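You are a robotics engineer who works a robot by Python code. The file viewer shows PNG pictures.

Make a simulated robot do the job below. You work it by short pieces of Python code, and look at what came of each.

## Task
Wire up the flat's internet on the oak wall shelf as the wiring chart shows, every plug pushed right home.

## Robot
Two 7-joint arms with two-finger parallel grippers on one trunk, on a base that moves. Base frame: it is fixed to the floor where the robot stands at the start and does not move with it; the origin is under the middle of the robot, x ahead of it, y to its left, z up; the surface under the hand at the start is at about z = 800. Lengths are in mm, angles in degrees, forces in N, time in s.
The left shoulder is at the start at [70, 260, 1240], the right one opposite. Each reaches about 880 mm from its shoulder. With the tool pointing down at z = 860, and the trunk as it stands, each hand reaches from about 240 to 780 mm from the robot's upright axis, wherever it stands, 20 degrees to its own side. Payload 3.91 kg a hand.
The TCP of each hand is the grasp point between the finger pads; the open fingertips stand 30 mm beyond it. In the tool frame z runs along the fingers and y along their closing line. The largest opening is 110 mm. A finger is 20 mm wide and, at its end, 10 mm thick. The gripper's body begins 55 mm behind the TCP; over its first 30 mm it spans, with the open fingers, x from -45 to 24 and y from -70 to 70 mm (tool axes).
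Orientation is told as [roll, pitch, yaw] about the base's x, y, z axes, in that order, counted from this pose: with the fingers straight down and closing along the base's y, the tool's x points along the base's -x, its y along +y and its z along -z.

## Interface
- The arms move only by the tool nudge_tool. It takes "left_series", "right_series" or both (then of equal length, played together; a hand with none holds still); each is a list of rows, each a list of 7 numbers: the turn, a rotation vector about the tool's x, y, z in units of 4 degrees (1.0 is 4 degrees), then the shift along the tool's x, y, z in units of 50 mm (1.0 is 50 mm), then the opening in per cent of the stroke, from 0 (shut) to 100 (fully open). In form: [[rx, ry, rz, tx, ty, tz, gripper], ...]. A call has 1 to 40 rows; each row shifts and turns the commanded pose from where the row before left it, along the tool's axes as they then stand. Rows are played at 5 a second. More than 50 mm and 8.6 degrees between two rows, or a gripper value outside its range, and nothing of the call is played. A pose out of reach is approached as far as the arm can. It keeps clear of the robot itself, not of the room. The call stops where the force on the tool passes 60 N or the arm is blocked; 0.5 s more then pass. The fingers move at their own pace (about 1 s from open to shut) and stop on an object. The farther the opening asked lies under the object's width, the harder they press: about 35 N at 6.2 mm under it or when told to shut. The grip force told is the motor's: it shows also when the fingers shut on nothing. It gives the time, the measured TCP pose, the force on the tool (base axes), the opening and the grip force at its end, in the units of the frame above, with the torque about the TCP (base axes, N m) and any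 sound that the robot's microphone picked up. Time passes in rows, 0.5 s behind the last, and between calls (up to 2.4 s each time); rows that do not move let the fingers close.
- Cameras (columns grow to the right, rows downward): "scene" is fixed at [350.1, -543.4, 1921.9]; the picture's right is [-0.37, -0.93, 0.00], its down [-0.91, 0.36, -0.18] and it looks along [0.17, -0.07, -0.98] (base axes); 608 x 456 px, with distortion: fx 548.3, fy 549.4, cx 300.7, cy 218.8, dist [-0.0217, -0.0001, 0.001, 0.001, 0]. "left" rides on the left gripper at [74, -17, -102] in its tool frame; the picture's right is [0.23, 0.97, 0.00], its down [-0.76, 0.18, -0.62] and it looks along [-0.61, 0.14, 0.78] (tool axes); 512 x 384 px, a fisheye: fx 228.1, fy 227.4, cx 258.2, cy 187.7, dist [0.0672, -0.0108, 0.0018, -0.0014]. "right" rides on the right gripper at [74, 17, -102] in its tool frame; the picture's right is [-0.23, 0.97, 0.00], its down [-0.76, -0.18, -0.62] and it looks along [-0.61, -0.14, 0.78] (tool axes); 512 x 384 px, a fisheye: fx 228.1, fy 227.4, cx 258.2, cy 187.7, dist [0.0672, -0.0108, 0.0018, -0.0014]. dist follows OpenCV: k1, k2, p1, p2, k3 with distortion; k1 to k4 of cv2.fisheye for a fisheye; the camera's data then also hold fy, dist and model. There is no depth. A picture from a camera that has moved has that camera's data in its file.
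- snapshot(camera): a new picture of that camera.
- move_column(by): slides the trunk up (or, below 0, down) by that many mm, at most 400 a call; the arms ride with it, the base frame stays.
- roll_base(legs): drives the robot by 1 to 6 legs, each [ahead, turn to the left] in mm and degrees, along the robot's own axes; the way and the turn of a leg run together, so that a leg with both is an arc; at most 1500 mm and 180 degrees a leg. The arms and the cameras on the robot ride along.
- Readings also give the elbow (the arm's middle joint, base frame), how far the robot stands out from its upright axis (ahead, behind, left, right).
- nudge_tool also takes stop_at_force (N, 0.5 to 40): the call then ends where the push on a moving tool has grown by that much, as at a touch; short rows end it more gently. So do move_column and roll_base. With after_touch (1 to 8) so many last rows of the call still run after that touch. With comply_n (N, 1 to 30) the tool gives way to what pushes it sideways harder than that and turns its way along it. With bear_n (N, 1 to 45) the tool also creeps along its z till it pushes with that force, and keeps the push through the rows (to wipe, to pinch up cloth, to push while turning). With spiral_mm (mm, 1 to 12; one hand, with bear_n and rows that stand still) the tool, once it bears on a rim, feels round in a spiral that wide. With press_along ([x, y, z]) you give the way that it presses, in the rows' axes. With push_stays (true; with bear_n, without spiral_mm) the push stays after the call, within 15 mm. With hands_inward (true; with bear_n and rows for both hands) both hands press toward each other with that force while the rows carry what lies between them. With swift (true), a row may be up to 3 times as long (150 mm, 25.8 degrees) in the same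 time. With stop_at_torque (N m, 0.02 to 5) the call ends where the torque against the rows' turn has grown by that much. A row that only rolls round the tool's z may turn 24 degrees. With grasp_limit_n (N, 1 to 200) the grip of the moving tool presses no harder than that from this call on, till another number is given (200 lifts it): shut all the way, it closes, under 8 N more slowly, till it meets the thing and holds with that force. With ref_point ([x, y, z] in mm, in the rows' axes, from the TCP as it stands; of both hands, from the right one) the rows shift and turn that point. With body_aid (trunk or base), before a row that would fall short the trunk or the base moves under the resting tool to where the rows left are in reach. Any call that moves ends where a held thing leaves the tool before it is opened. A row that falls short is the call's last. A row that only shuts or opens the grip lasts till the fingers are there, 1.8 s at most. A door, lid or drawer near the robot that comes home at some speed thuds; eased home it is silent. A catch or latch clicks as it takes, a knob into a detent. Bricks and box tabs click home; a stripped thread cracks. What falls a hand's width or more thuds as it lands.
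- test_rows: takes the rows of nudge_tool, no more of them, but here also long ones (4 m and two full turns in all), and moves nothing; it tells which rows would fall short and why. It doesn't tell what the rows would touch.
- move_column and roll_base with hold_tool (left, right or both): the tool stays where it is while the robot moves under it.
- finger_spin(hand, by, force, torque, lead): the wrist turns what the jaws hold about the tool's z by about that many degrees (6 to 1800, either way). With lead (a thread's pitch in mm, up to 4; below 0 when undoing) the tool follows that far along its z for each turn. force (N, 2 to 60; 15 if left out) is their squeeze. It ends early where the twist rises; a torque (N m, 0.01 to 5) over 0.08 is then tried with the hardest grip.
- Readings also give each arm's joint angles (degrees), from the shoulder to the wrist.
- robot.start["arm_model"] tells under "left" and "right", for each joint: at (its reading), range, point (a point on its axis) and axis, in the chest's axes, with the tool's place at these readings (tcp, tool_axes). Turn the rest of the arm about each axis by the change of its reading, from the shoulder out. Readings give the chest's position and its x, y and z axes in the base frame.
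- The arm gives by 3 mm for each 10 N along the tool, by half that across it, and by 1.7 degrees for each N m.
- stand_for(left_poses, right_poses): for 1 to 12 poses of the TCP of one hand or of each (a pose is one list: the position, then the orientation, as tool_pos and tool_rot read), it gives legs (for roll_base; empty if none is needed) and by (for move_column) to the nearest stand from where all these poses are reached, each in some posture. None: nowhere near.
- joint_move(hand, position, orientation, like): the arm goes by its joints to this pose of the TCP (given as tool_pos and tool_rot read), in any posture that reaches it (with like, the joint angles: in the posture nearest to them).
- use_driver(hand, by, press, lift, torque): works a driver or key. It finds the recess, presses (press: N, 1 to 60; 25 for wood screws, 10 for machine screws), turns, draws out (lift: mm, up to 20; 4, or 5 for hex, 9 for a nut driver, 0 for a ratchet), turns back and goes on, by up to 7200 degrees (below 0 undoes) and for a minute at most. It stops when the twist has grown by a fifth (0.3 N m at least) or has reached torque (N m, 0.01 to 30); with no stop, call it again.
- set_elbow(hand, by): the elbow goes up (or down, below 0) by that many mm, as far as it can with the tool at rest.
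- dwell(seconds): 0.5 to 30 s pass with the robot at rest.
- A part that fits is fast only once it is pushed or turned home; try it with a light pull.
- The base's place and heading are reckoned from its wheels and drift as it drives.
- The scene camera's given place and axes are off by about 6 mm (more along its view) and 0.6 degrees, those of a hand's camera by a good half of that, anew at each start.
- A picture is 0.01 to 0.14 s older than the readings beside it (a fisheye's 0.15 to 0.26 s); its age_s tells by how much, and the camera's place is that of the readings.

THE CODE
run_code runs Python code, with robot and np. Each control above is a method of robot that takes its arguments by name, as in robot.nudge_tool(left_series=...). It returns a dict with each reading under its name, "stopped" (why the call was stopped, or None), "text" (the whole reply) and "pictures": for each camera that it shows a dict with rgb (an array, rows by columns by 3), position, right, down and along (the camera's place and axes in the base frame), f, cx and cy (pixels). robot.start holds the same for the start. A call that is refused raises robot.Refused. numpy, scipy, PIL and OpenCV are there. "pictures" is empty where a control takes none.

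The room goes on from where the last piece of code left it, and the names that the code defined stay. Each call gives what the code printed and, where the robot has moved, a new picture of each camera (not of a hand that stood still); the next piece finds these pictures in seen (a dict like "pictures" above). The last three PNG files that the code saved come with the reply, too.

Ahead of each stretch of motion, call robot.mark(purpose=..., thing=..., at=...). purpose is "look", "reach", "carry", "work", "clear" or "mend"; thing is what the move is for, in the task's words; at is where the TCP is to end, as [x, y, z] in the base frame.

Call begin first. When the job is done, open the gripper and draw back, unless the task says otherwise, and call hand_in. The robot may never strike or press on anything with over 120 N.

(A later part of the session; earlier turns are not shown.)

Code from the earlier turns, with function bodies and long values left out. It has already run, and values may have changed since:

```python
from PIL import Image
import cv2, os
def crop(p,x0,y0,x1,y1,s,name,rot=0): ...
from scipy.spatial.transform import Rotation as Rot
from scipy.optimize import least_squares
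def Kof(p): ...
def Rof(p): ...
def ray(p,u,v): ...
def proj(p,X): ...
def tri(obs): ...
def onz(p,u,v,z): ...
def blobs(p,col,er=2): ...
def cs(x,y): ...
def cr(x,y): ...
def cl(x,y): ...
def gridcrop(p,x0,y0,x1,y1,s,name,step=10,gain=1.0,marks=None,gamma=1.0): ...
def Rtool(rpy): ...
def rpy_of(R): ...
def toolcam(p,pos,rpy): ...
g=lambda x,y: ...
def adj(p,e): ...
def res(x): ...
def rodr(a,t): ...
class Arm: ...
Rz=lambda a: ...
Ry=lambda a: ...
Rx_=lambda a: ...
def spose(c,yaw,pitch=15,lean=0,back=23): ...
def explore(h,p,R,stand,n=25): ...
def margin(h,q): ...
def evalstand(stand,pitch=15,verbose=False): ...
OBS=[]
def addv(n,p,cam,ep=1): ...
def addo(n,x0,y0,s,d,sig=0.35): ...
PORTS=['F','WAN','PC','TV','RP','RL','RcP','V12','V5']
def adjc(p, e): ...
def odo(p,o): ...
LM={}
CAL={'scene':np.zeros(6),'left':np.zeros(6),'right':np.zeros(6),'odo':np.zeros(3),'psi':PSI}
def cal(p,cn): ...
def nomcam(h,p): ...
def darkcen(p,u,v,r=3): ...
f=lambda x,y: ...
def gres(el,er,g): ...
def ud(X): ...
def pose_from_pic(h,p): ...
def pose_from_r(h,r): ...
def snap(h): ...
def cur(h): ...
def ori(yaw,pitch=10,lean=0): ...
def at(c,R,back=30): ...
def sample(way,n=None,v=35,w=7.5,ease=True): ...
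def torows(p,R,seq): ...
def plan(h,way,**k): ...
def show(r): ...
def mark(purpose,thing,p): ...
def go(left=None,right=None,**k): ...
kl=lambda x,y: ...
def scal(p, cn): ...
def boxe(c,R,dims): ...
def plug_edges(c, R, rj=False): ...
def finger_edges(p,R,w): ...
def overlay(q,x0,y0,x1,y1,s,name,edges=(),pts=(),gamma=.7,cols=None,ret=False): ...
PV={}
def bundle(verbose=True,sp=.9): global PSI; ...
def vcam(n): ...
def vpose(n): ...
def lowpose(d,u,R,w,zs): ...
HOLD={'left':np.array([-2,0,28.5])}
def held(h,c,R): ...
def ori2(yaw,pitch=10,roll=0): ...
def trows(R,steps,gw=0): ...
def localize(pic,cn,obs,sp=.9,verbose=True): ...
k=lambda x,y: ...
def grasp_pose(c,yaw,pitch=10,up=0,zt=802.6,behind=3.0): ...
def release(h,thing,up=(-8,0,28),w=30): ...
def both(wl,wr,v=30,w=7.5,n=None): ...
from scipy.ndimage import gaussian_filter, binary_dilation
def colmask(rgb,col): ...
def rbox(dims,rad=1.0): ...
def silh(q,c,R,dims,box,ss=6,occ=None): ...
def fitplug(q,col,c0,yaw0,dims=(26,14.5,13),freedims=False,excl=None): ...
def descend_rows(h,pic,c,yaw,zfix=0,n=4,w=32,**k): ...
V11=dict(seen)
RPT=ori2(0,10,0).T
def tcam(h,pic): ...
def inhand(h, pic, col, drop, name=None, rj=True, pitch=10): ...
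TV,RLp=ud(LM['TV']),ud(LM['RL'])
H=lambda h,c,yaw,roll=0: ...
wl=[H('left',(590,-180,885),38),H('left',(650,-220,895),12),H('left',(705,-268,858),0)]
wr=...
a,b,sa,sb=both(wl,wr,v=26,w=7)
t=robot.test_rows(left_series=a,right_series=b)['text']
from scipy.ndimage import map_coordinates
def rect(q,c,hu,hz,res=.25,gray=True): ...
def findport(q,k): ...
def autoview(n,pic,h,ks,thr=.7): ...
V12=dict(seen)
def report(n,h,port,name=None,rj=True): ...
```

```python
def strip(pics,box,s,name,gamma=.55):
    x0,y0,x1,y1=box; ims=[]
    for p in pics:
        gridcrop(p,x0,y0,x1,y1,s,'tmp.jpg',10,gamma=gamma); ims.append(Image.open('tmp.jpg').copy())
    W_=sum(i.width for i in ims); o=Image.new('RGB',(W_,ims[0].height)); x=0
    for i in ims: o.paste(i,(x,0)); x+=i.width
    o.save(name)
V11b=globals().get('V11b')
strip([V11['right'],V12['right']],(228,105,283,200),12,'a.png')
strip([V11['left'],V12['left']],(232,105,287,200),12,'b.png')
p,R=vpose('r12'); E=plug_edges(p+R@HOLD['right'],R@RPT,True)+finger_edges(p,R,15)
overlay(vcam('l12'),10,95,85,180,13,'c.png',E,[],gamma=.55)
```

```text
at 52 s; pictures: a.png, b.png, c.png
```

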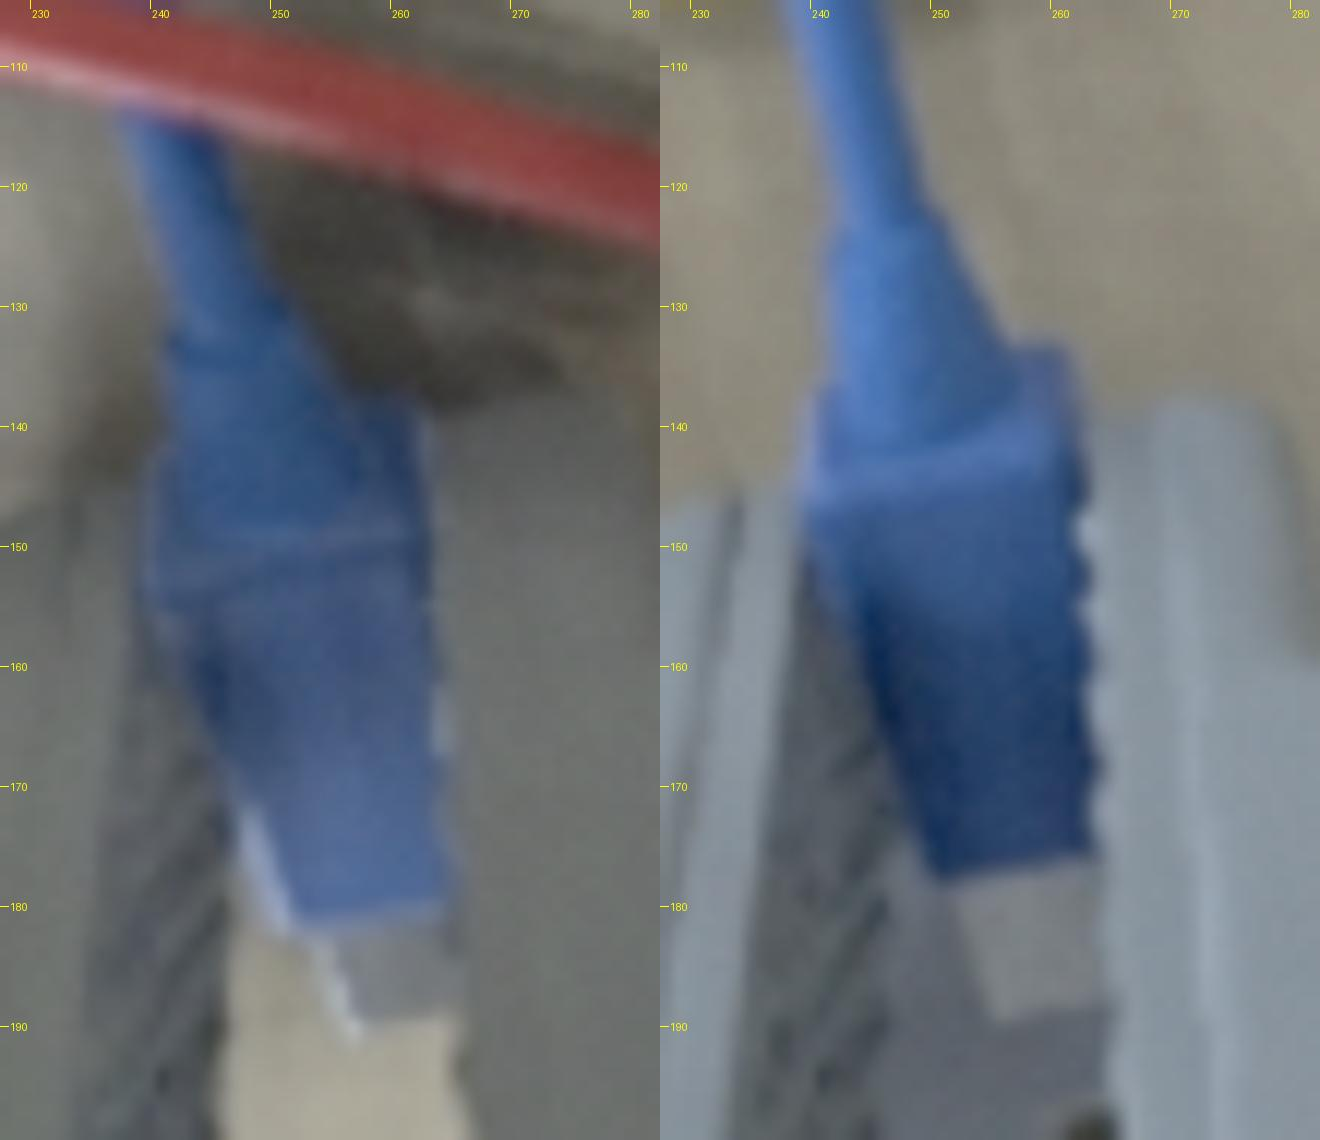

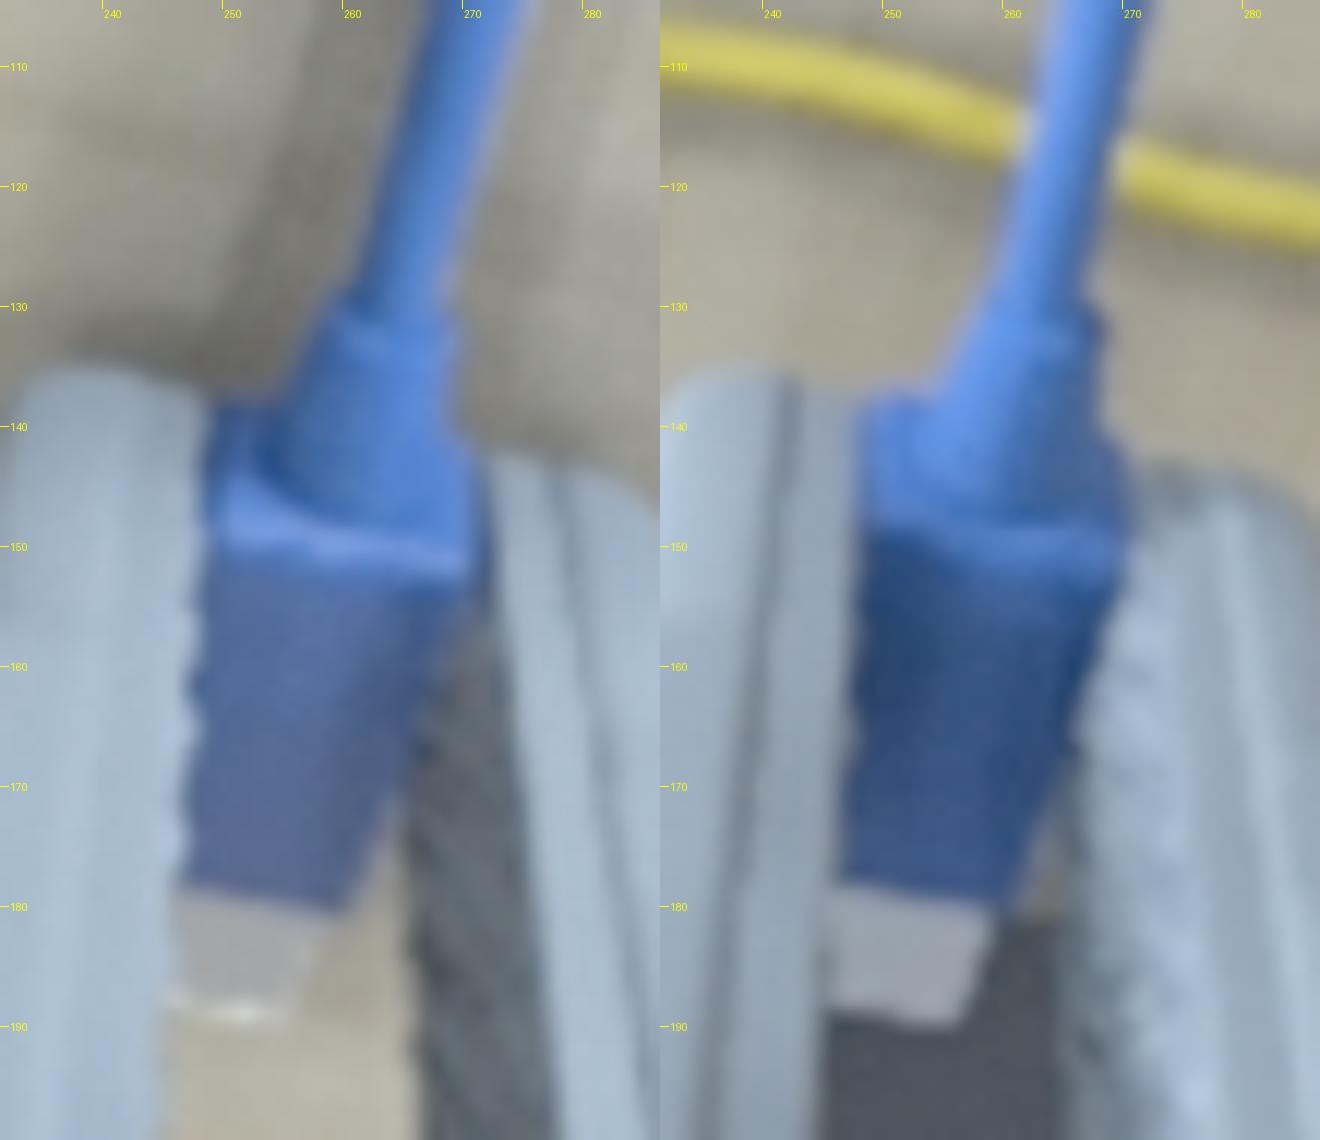

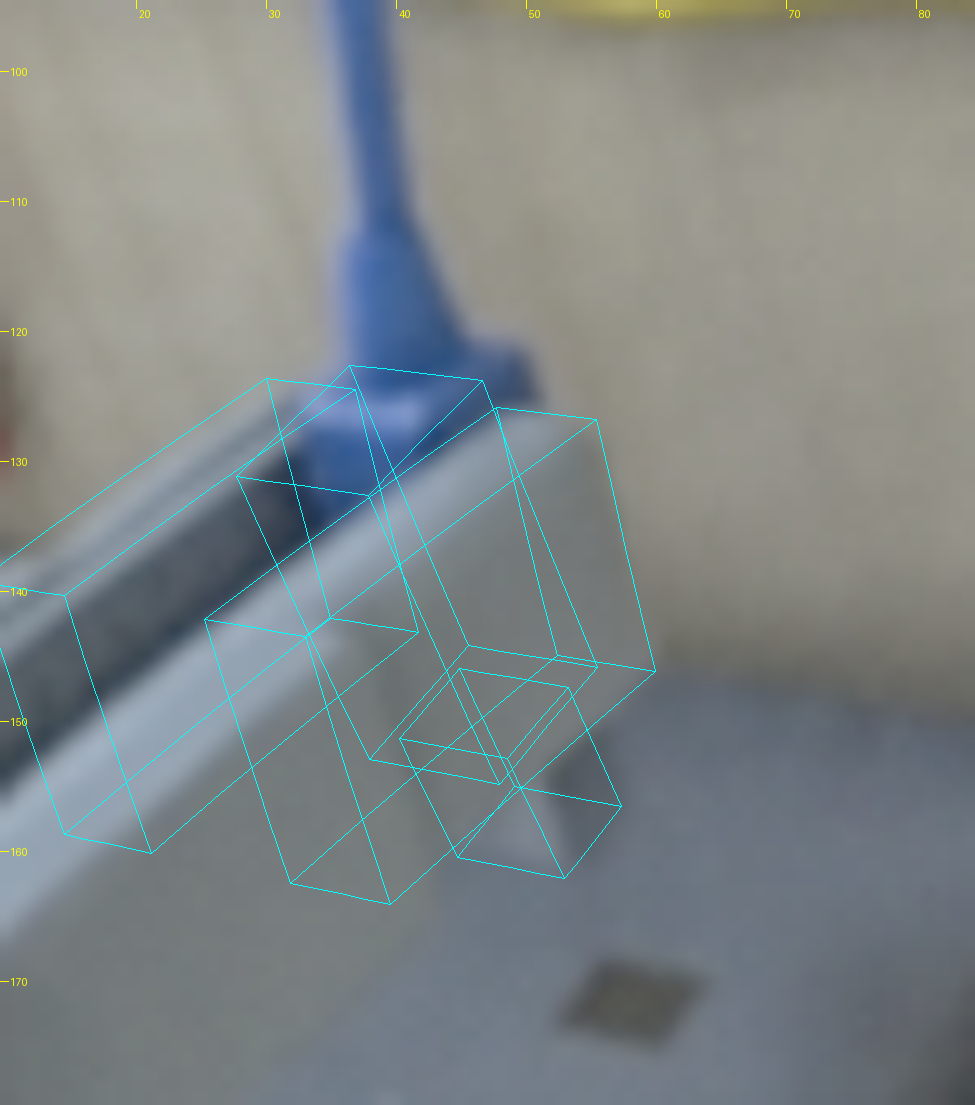

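```python
def ppose(hold,pit): return np.array(hold,float),ori2(0,pit,0).T
qt=tcam('right',V12['right']); pR,RR=vpose('r12'); ql=vcam('l12')
feat={'rb':([-12.7,7,-6.2],(415,392),(408,340)),'rt':([-12.7,0,6.2],(290,562),(290,478)),'ft':([12.7,-7,6.2],(292,925),(270,882)),'nt':([25,-5.8,4],(358,1035),(340,1022)),'be':([-25,0,3],(225,360),(225,240))}
c0,Rp0=ppose(HOLD['right'],10)
side={'nt':([25,5.8,4],(560,875)),'nb':([25,5.8,-4],(608,795)),'rt':([-12.7,7,6.2],(415,412)),'rb':([-12.7,7,-6.2],(532,350))}
def f(x,full=False):
    c,Rp=ppose([x[0],0,x[1]],x[2]); r=[]
    for k,(m,a,b) in feat.items():
        r+=list((proj(qt,c+Rp@m)[0]-proj(qt,c0+Rp0@m)[0]-(np.array(b)-a)/12)/.5)
    for k,(m,a) in side.items(): r+=list((proj(ql,pR+RR@(c+Rp@m))[0]+x[3:5]-([10,95]+(np.array(a)+.5)/13-.5))/.7)
    return np.r_[r,x[3:5]/.8]
s=least_squares(f,[-1.8,25.5,10,0,0]); print(s.x,s.fun,np.sqrt(np.diag(np.linalg.inv(s.jac.T@s.jac))))
c,Rp=ppose([s.x[0],0,s.x[1]],s.x[2])
overlay(qt,225,115,290,200,12,'a.png',plug_edges(c,Rp,True),[],gamma=.55)
overlay(ql,10,95,85,180,13,'c.png',plug_edges(pR+RR@c,RR@Rp,True),[],gamma=.55)
```

```text
[-0.2 28.5  0.3  0.3 -0.2] [ 0.4 -0.6 -1.9 -2.4  1.9  0.1  1.7  0.4 -1.1  2.2 -0.9 -1.2  0.7  1.2  0.1  1.  -0.2 -0.8  0.4 -0.2] [0.4 0.6 0.8 0.5 0.4]
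at 52 s; pictures: a.png, c.png
```

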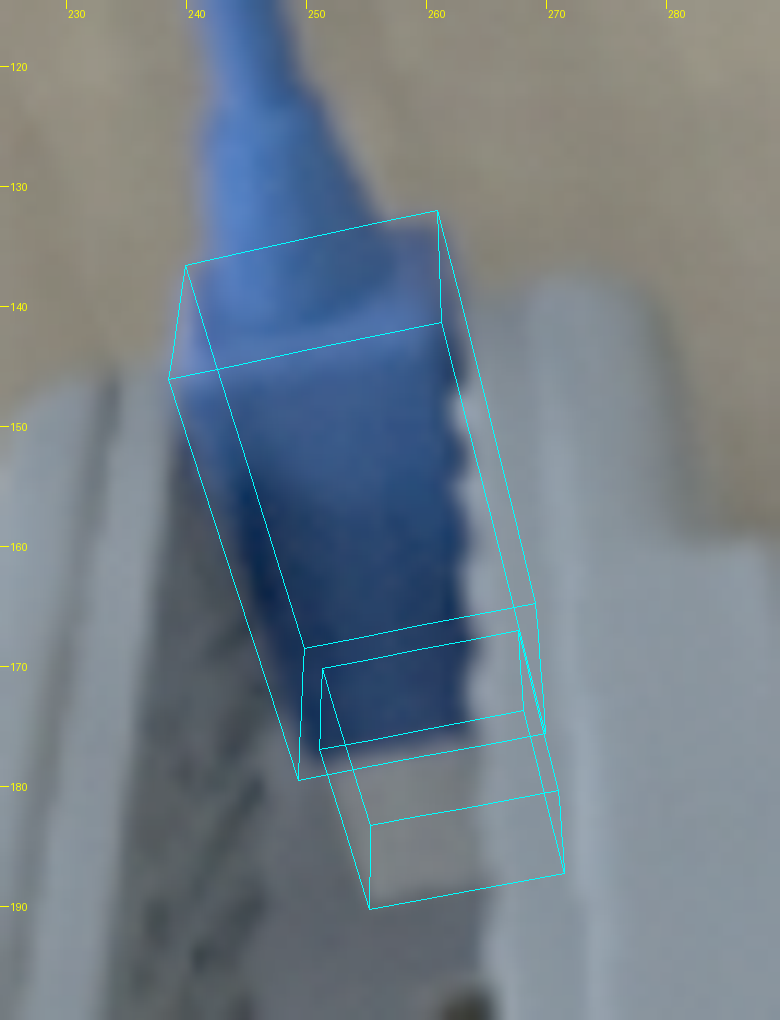

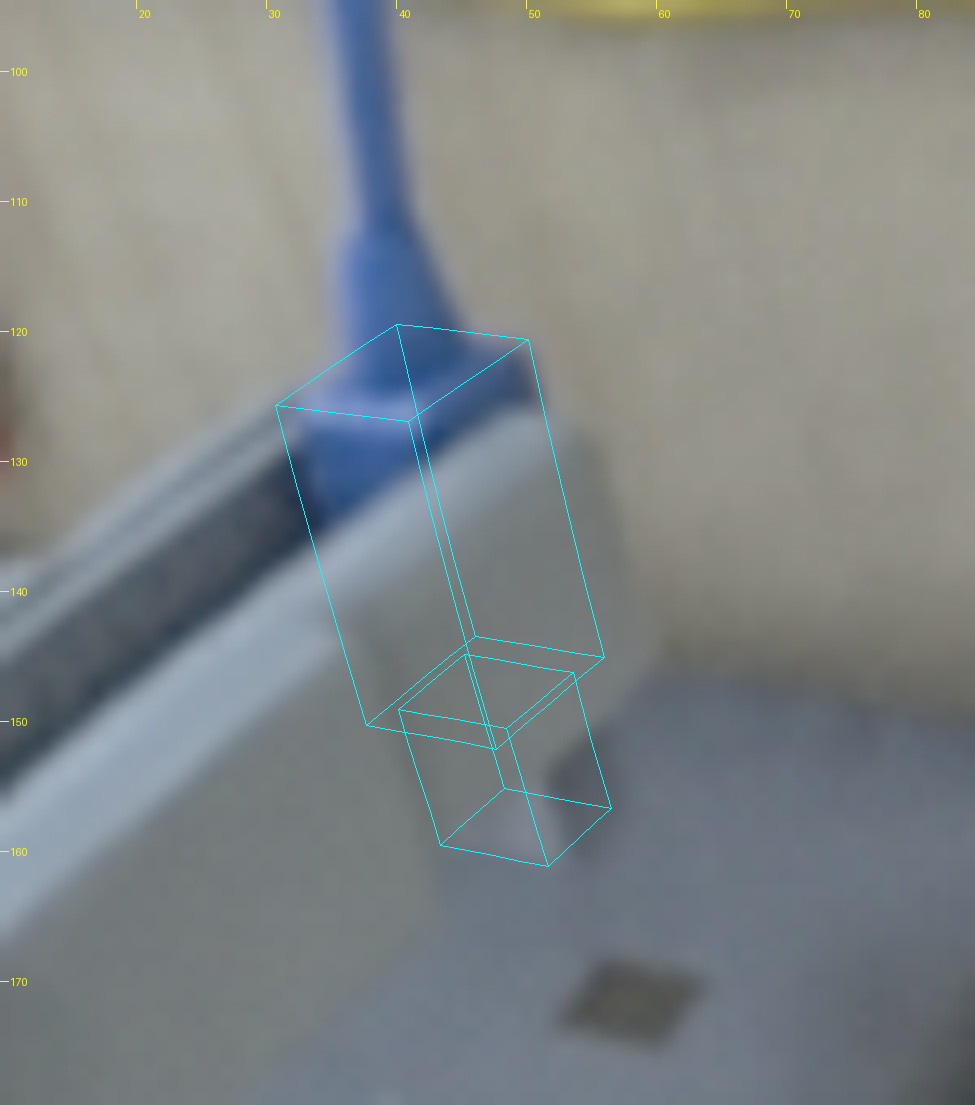

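```python
PIT={'left':10.,'right':0.}; HOLD['right']=np.array([-.2,0,28.5])
def report(n,h,port,name=None,rj=True):
    q=vcam(n); p,R=vpose(n); Rp=R@ori2(0,PIT[h],0).T; c=p+R@HOLD[h]; P_=ud(LM[port]); tip=c+Rp[:,0]*(25 if rj else 22.5)
    print(n,'pv',PV[n].round(1),'tcp',p,'tip',tip,'port',P_,'gap',P_-tip,'plug rpy',Rot.from_matrix(Rp).as_euler('xyz',degrees=True))
    if name:
        hu,hz=(6.2,4.4) if rj else (3,3); V=[P_+[0,a*hu,b*hz] for a,b in((1,1),(1,-1),(-1,-1),(-1,1),(1,1))]
        overlay(q,220,120,295,220,11,name,plug_edges(c,Rp,rj)+list(zip(V,V[1:])),[P_],gamma=.55)
    return p,R,P_-tip
p,R=vpose('r12'); RLp=ud(LM['RL'])
tgt=held('right',RLp-[25+5,0,0],ori2(0.1,0,0))
seq=sample([(p,R,0),(*tgt,0)],n=5); rows=torows(p,R,seq); print(robot.test_rows(right_series=rows)['text'])
mark('carry','blue cable plug',tgt[0]); r=go(right=rows); print(tgt[0])
```

```text
every row is in reach
t 53.8 stopped None
left [ 698.3 -268.6  879.6] [ 0.1 -9.8  0.3] w 14.0 gf 35.3 F [-0.1 -0.8  0.2] T [-0.02, 0.0, -0.02] q [ 15.  -3. -28.  87. -25. -94.  64.] elb [ 455.  -51. 1040.]
right [ 752.2 -462.8  866.3] [ 0.3  0.  -0. ] w 14.0 gf 35.3 F [-0.2  0.1 -0.3] T [0.02, -0.0, -0.02] q [ 27.  -8. -15.  64.   6. -92.  -1.] elb [ 442. -485. 1076.]
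["right joints allow a turn about the tool's z of: [80.0, -320.0]"]
[ 751.4 -463.4  867.6]
at 54 s; pictures: scene, right
```

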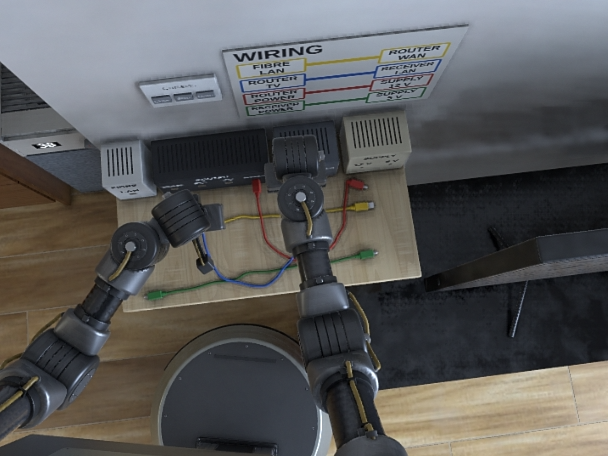

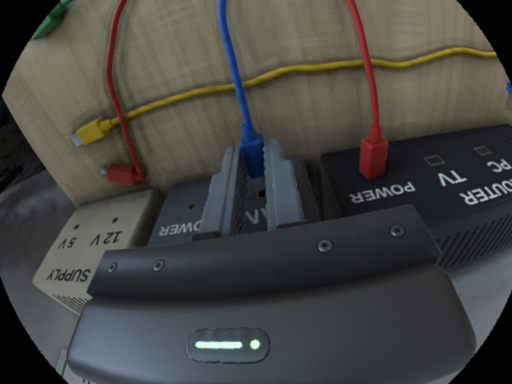

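```python
V13={'right':seen['right'],'left':snap('left')}
autoview('r13',V13['right'],'right',['V5','V12','RcP','TV','PC']); autoview('l13',V13['left'],'left',['TV','F'])
bundle(False)
p,R,gap=report('r13','right','RL','a.png')
P_=ud(LM['RL']); V=[P_+[0,a*6.2,b*4.4] for a,b in((1,1),(1,-1),(-1,-1),(-1,1),(1,1))]
E=plug_edges(p+R@HOLD['right'],R@ori2(0,0,0).T,True)+list(zip(V,V[1:]))
ql=vcam('l12')|{'rgb':V13['left']['rgb']}
overlay(ql,20,110,85,190,13,'c.png',E,[],gamma=.55)
strip([V12['right'],V13['right']],(228,105,283,205),11,'b.png')
```

```text
r13 V5 [ 76.2 226.4] 0.94 4.2 2.2 | r13 V12 [114.6 219.7] 0.96 3.2 2.0 | r13 RcP [191.1 205.8] 0.95 2.0 1.8 | r13 TV [434.2 159.8] 0.92 2.0 1.6 | r13 PC [482.6 150. ] 0.9 2.6 1.4 | 
l13 TV [175.5 194.3] 0.87 -0.0 -0.0 | l13 F [365.1 224.8] 0.98 -0.8 -0.0 | 
r13 pv [ 0.  -0.2  0.  -0.9 -0.5  0.9] tcp [ 750.5 -464.1  867.2] tip [ 775.7 -464.1  838.7] port [ 781.8 -463.2  839.2] gap [6.  0.9 0.5] plug rpy [ 0.3  0.  -0.1]
at 54 s; pictures: a.png, c.png, b.png
```

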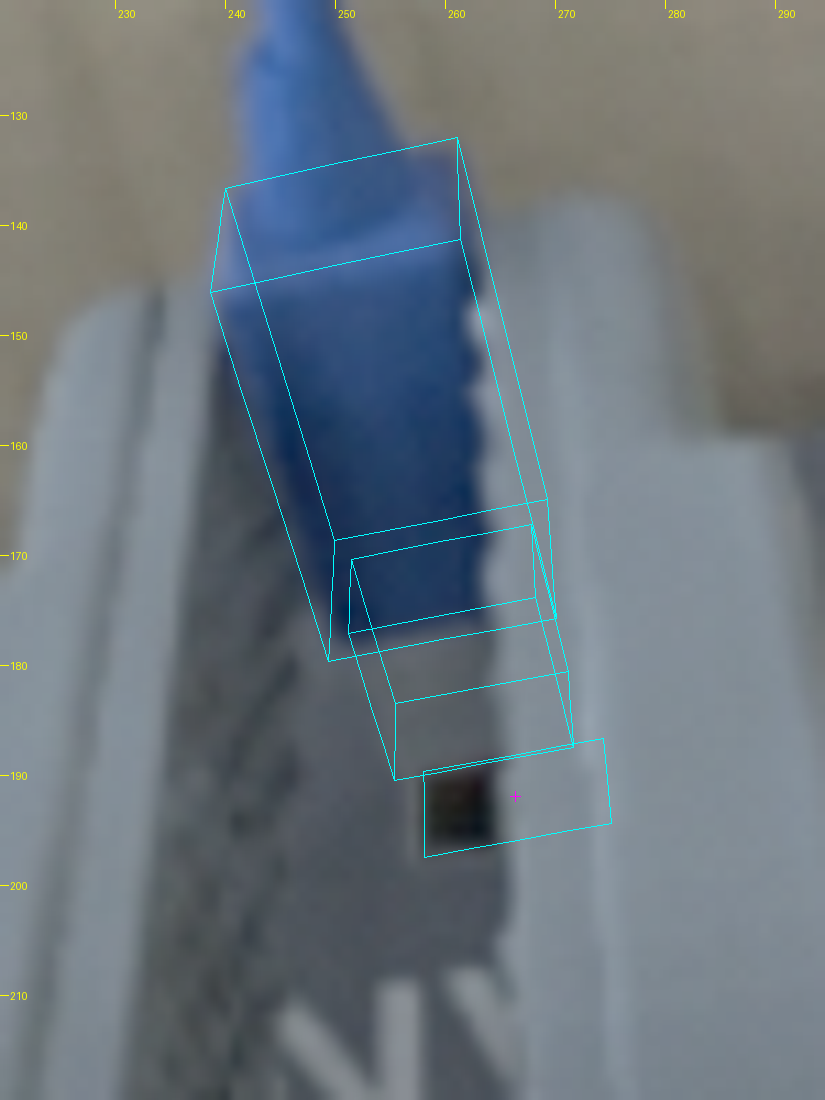

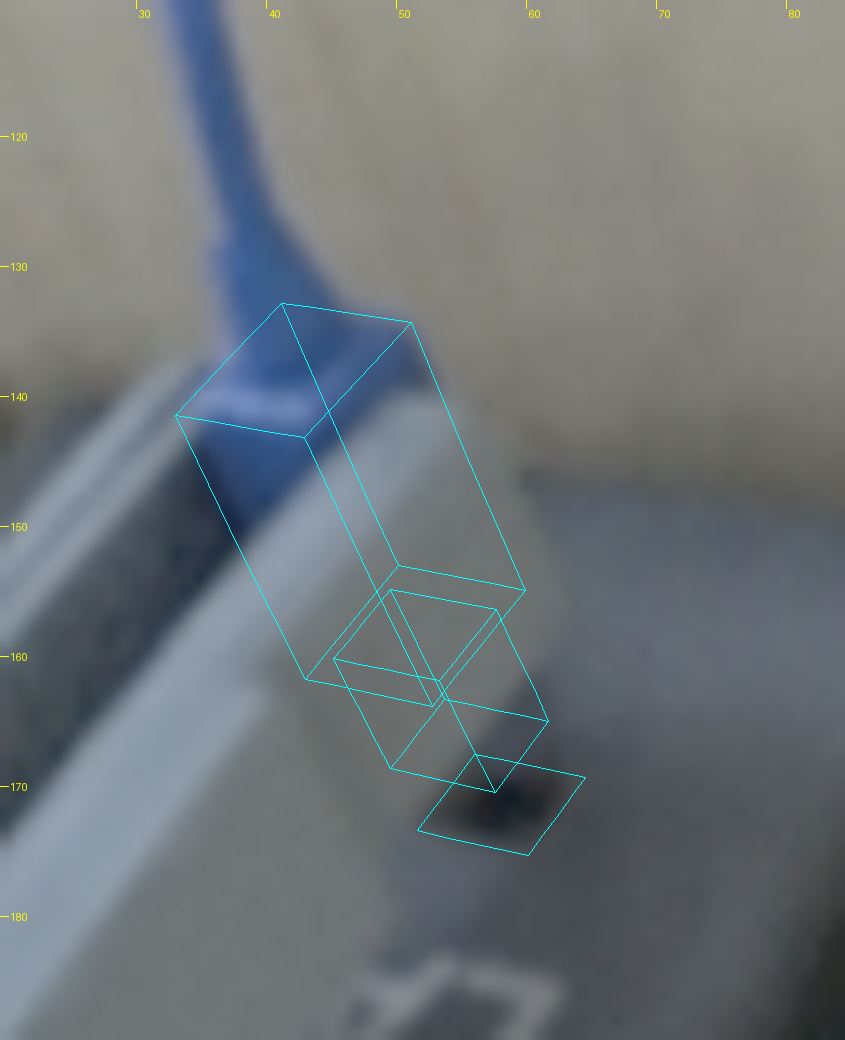

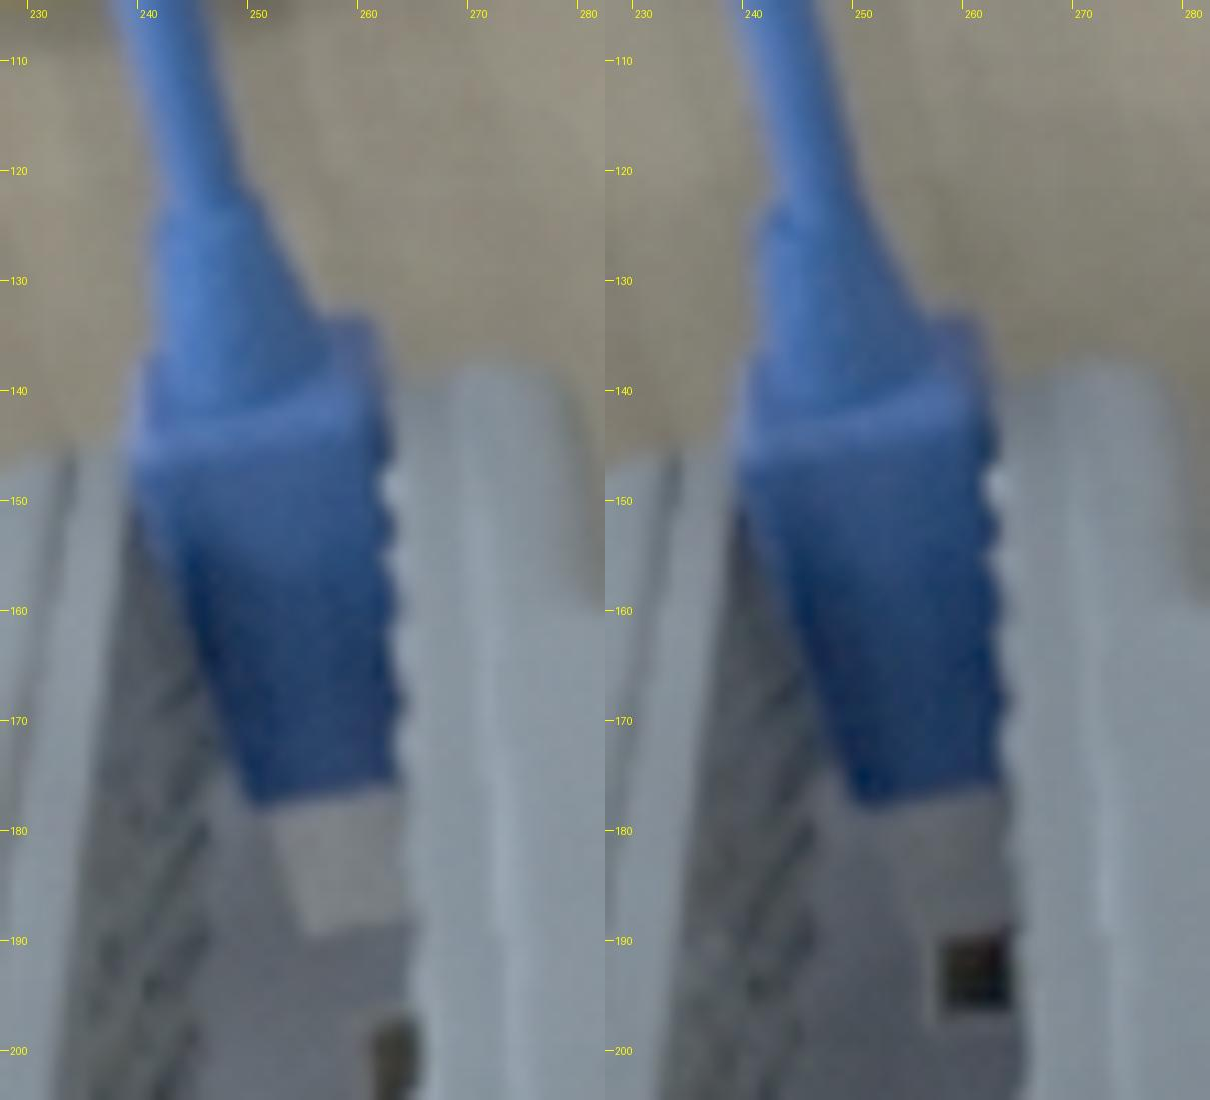

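```python
def insert(h,p,R,gap,thing,force=16,sp=2.5,left=1.5):
    mark('work',thing,p+gap+[11,0,0]); n=max(2,int(np.ceil((gap[0]-left)/6)))
    st_=[np.array([(gap[0]-left)/n,0,0])+(np.array([0,gap[1],gap[2]])/max(1,n-1) if i<n-1 else 0) for i in range(n)]
    r=robot.nudge_tool(**{h+'_series':trows(R,st_)},stop_at_force=6); print('approach',r['stopped'],pose_from_r(h,r)[0])
    r=go(**{h:[[0,0,0,0,0,0,0]]*3},bear_n=force,spiral_mm=sp,press_along=(R.T@np.array([1.,0,0])).tolist())
    p2,R2=cur(h); print(p2,'body front',p2+R2@HOLD[h]+[13,0,0]); return r
r=insert('right',p,R,np.array([6,.7,.5]),'blue cable plug')
```

```text
approach None [ 754.6 -460.4  865.8]
t 60.5 stopped stopped in row 3 (right hand): it sank and bears again, or is held from two sides; the commanded pose is now the measured one
left [ 699.1 -269.1  880.5] [ 0.1 -9.9  0.3] w 14.0 gf 35.0 F [-0.3 -0.1  0.1] T [-0.03, -0.02, 0.0] q [ 15.  -3. -28.  87. -25. -94.  64.] elb [ 455.  -51. 1040.]
right [ 766.9 -462.3  870.2] [-1.5  2.2 -0. ] w 14.0 gf 35.0 F [-3.7 -0.7  2.6] T [-0.01, -0.02, 0.0] q [ 32.  -8. -16.  56.   6. -91.   0.] elb [ 469. -486. 1095.]
["right joints allow a turn about the tool's z of: [80.0, -320.0]", 'the right tool went since the first touch: [12.7, -4.3, 3.2]', 'heard: snap', 'stopped in row 3 (right hand): it sank and bears again, or is held from two sides; the commanded pose is now the measured one']
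[ 768.2 -462.3  870.3] body front [ 780.3 -463.   841.8]
at 60 s; pictures: scene, right
```

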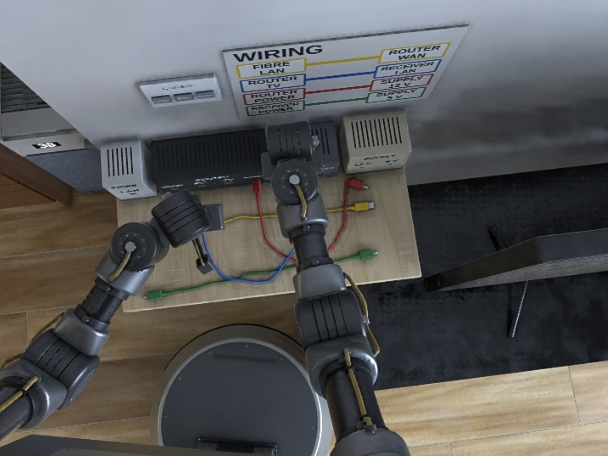

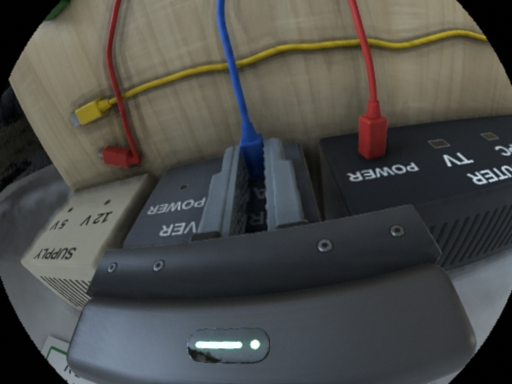

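```python
V14=dict(seen)
r=release('right','blue cable plug',(-8,0,28))
yR=np.array([706.6,-598.2,806.5]); gr=grasp_pose(yR,-89,up=30)
TV=ud(LM['TV'])
wl=[H('left',(728,-315,843),0),H('left',TV-[25+7,0,0],0)]
wr=[(np.array([715,-525,905.]),ori2(-30,6),32),(gr[0]+[0,8,25],ori2(-75,10),32),(*gr,32)]
a,b,sa,sb=both(wl,wr,v=30,w=7.5); t=robot.test_rows(left_series=a,right_series=b)['text']; print(len(a),t)
if 'every row' in t:
    mark('carry','blue cable plug',sa[-1][0]); r=go(left=a,right=b); print(sa[-1][0],sb[-1][0])
```

```text
t 62.5 stopped None
left [ 699.8 -269.6  879.7] [ 0.1 -9.8  0.3] w 14.0 gf 34.6 F [-0.2  0.7  0.3] T [0.03, -0.01, 0.05] q [ 15.  -3. -28.  87. -25. -94.  64.] elb [ 455.  -51. 1040.]
right [ 760.3 -463.3  897.5] [-1.5  2.1 -0. ] w 29.8 gf 0.0 F [ 0.2 -0.9  0. ] T [-0.03, 0.0, 0.02] q [ 30.  -8. -17.  64.   7. -98.   0.] elb [ 456. -491. 1093.]
["right joints allow a turn about the tool's z of: [130.0, -320.0]"]
17 every row is in reach
t 66.4 stopped None
left [ 742.3 -328.7  862.9] [ 0.1 -9.8  0.2] w 14.0 gf 34.5 F [-0.4  0.1 -0.2] T [0.01, 0.0, -0.01] q [ 26.  -7. -35.  66. -20. -85.  66.] elb [ 511.  -95. 1074.]
right [ 706.5 -584.5  859. ] [ -0.3  -9.8 -88.9] w 31.8 gf 0.1 F [ 0.4 -0.2 -0.9] T [-0.02, 0.05, -0.01] q [ 23.   3. -24.  70.  43. -93.  56.] elb [ 413. -549. 1062.]
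["left joints allow a turn about the tool's z of: [360.0, -50.0]", "right joints allow a turn about the tool's z of: [140.0, -360.0]"]
[ 742.9 -329.   864.6] [ 706.4 -585.5  861.7]
at 66 s; pictures: scene, right, left
```

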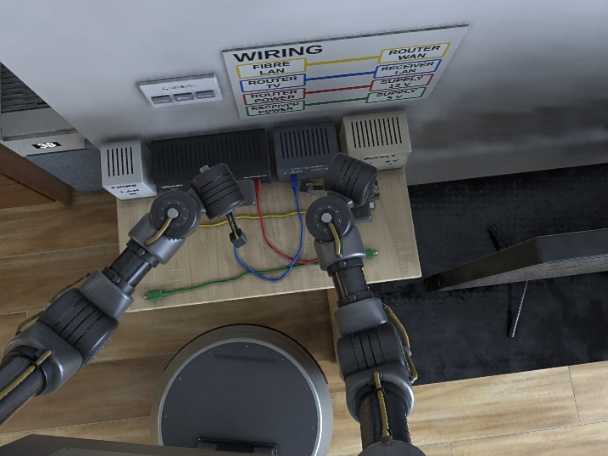

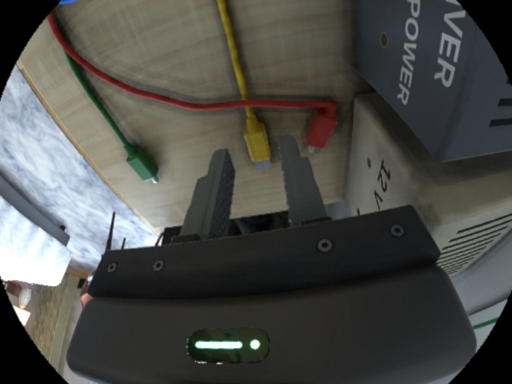

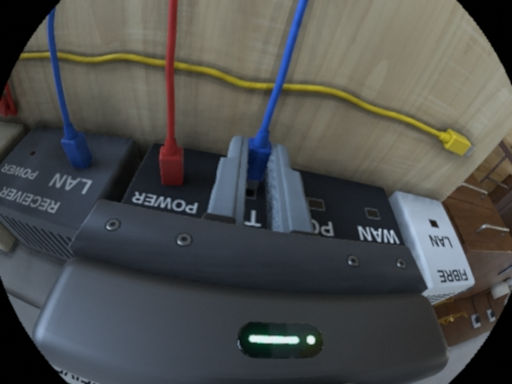

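```python
V15=dict(seen)
autoview('l15',V15['left'],'left',['RcP','PC','WAN','F']); bundle(False)
p,R,gap=report('l15','left','TV','a.png')
strip([V11['left'],V15['left']],(232,105,287,205),11,'b.png')
q=vcam('l15'); E=plug_edges(ud(LM['RL'])-[13,0,0],np.eye(3),False)+plug_edges(ud(LM['RP'])-[13,0,0],Rx_(-12),False)
overlay(q,40,105,210,205,7.5,'c.png',E,[],gamma=.55)
```

```text
l15 RcP [ 32.3 152.7] 0.93 -0.4 -2.0 | l15 PC [320.3 204.2] 0.36 4.6 -1.6 | l15 WAN [372.1 213.1] 0.86 0.2 -1.2 | l15 F [433.4 223.1] 0.97 1.0 -1.0 | 
l15 pv [-0.  -0.1 -0.1 -0.   0.8 -0.4] tcp [ 741.6 -328.6  863.6] tip [ 772.9 -328.4  838.3] port [ 781.2 -329.   839.2] gap [ 8.3 -0.6  0.9] plug rpy [0.2 0.  0.2]
at 66 s; pictures: a.png, b.png, c.png
```

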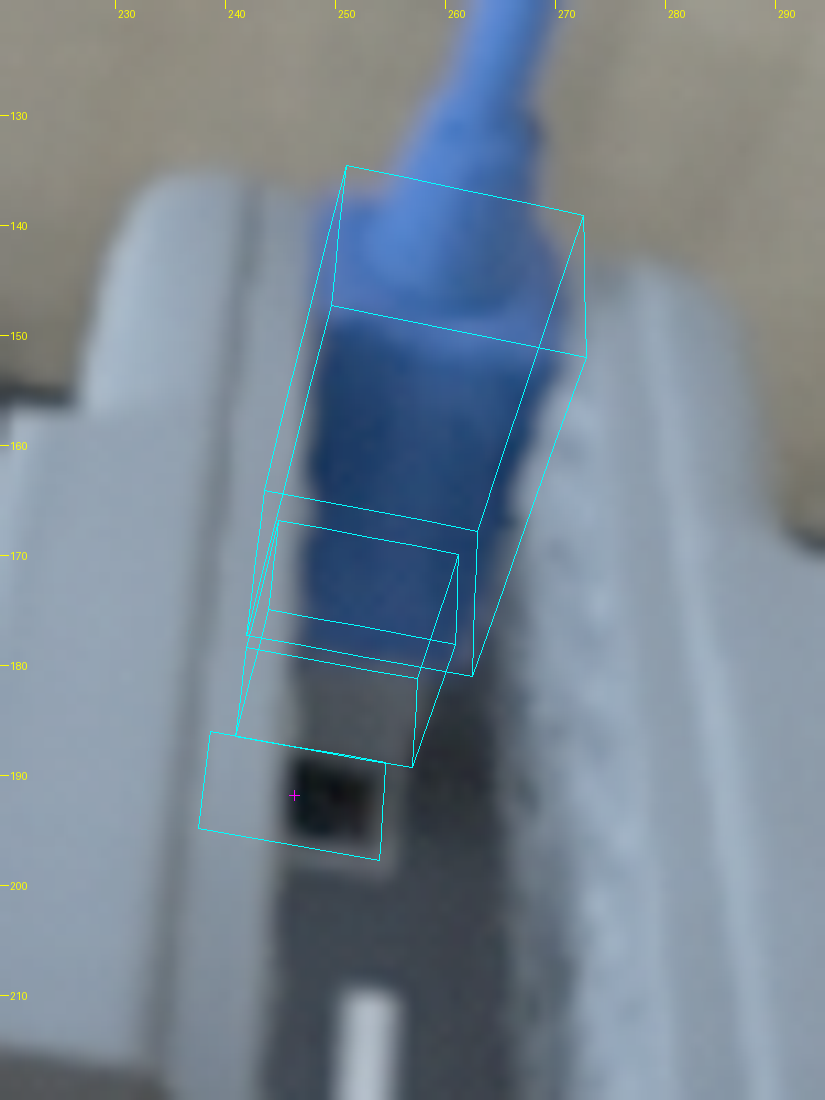

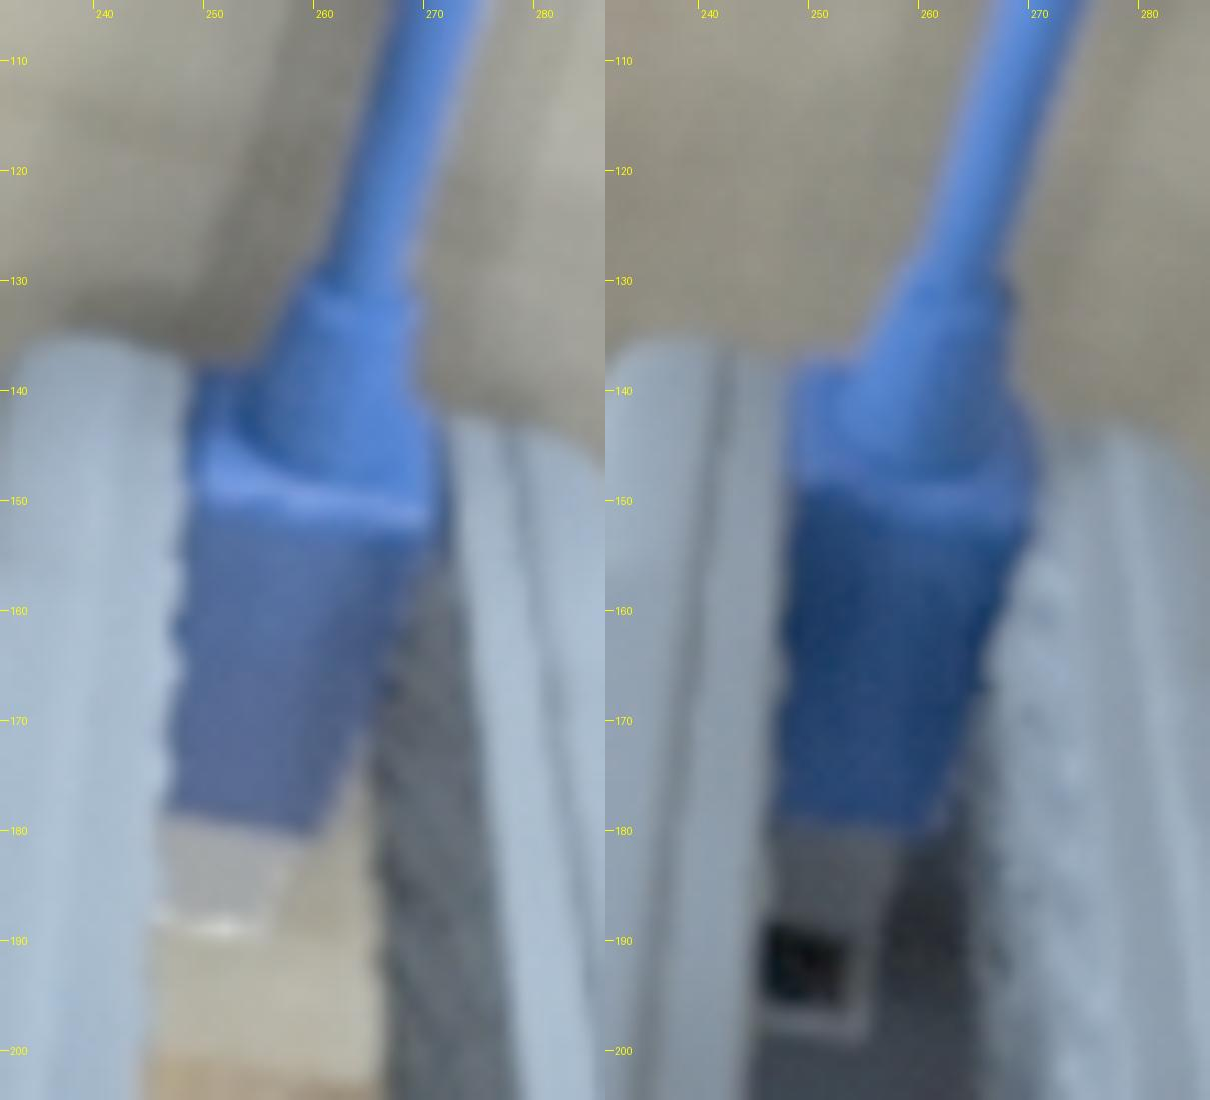

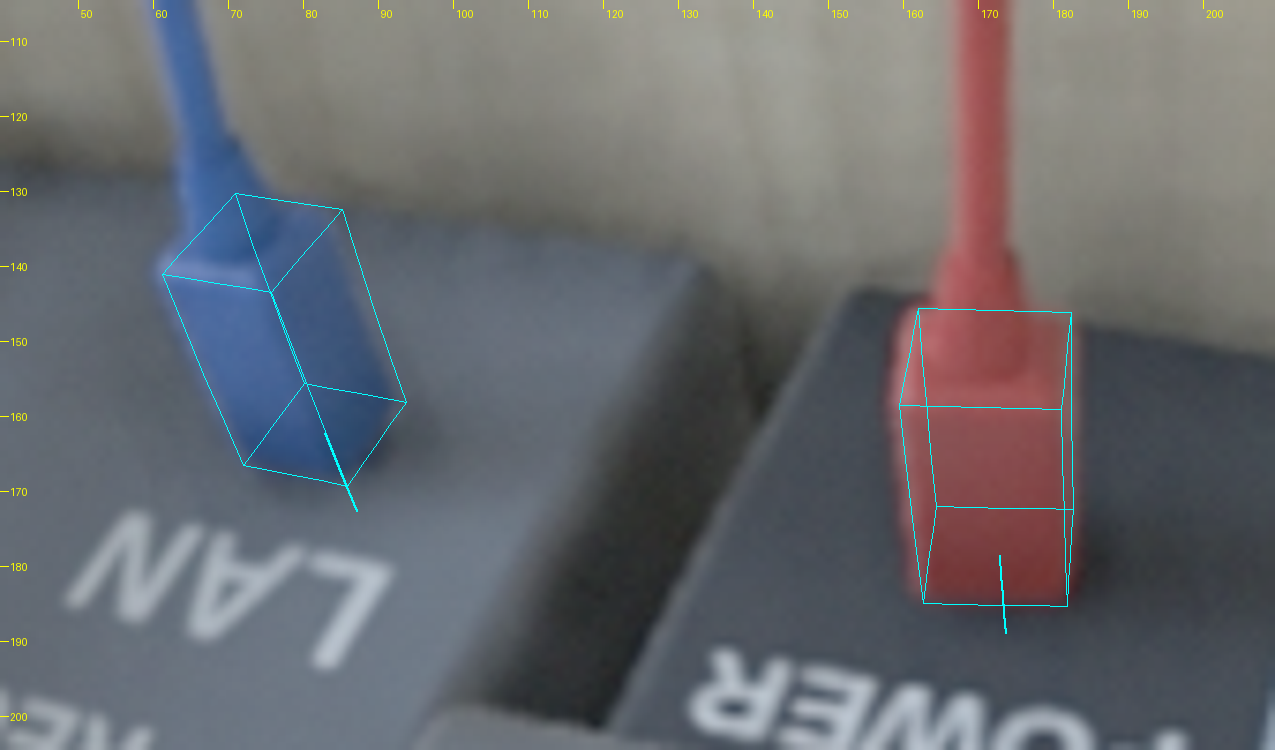

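```python
r=insert('left',p,R,np.array([8.3,-.5,.9]),'blue cable plug',force=18)
```

```text
approach None [ 746.8 -329.7  866.1]
t 71.0 stopped stopped in row 3 (left hand): it sank and bears again, or is held from two sides; the commanded pose is now the measured one
left [ 760.1 -329.4  867.7] [ 0.5 -6.3 -0.3] w 14.0 gf 34.5 F [-5.7  1.4  1.9] T [0.06, 0.02, 0.05] q [ 29. -10. -29.  60. -21. -85.  63.] elb [ 530. -114. 1090.]
right [ 706.2 -583.2  860.7] [ -0.2  -9.9 -88.8] w 31.8 gf 0.1 F [-0.4  0.3 -0.7] T [-0.02, 0.03, 0.0] q [ 23.   3. -24.  70.  43. -94.  56.] elb [ 410. -545. 1063.]
["left joints allow a turn about the tool's z of: [350.0, -30.0]", 'the left tool went since the first touch: [9.7, -2.6, 1.8]', 'heard: snap', 'stopped in row 3 (left hand): it sank and bears again, or is held from two sides; the commanded pose is now the measured one']
[ 760.4 -329.5  867.3] body front [ 778.1 -329.2  841.6]
at 71 s; pictures: scene, left
```

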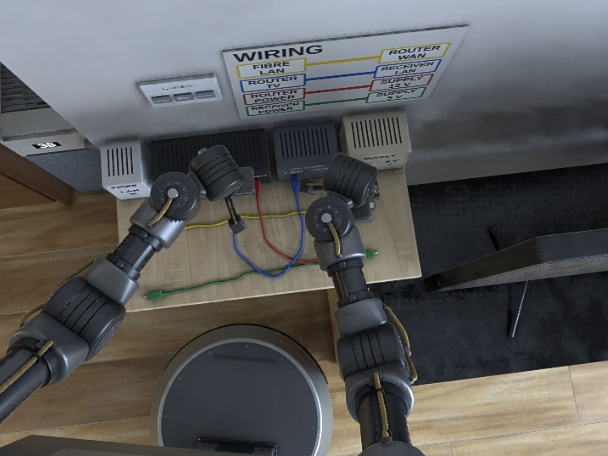

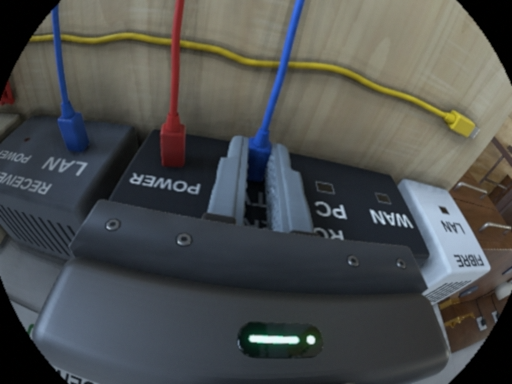

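```python
V16=dict(seen)
autoview('l16',V16['left'],'left',['RcP','PC','WAN','F']); bundle(False)
p,R,gap=report('l16','left','TV','a.png')
strip([V15['left'],V16['left']],(232,105,287,205),11,'b.png')
q=vcam('l16'); E=plug_edges(ud(LM['RL'])-[13,0,0],np.eye(3),False)+plug_edges(ud(LM['RP'])-[13,0,0],Rx_(-12),False)+plug_edges(ud(LM['TV'])-[13,0,0],np.eye(3),False)
overlay(q,45,90,285,200,5.7,'c.png',E,[],gamma=.55)
```

```text
l16 RcP [ 26.3 139. ] 0.92 -0.2 -0.4 | l16 PC [324.7 187. ] 0.9 -0.6 0.2 | l16 WAN [382.7 197.8] 0.85 -1.2 0.4 | l16 F [443.5 209.6] 0.96 -1.8 0.8 | 
l16 pv [ 0.   0.  -0.1  0.3  0.  -0.4] tcp [ 760.1 -329.2  867.5] tip [ 789.7 -329.   840.3] port [ 781.2 -329.1  839.2] gap [-8.5 -0.1 -1.1] plug rpy [ 0.8  3.6 -0.2]
at 71 s; pictures: a.png, b.png, c.png
```

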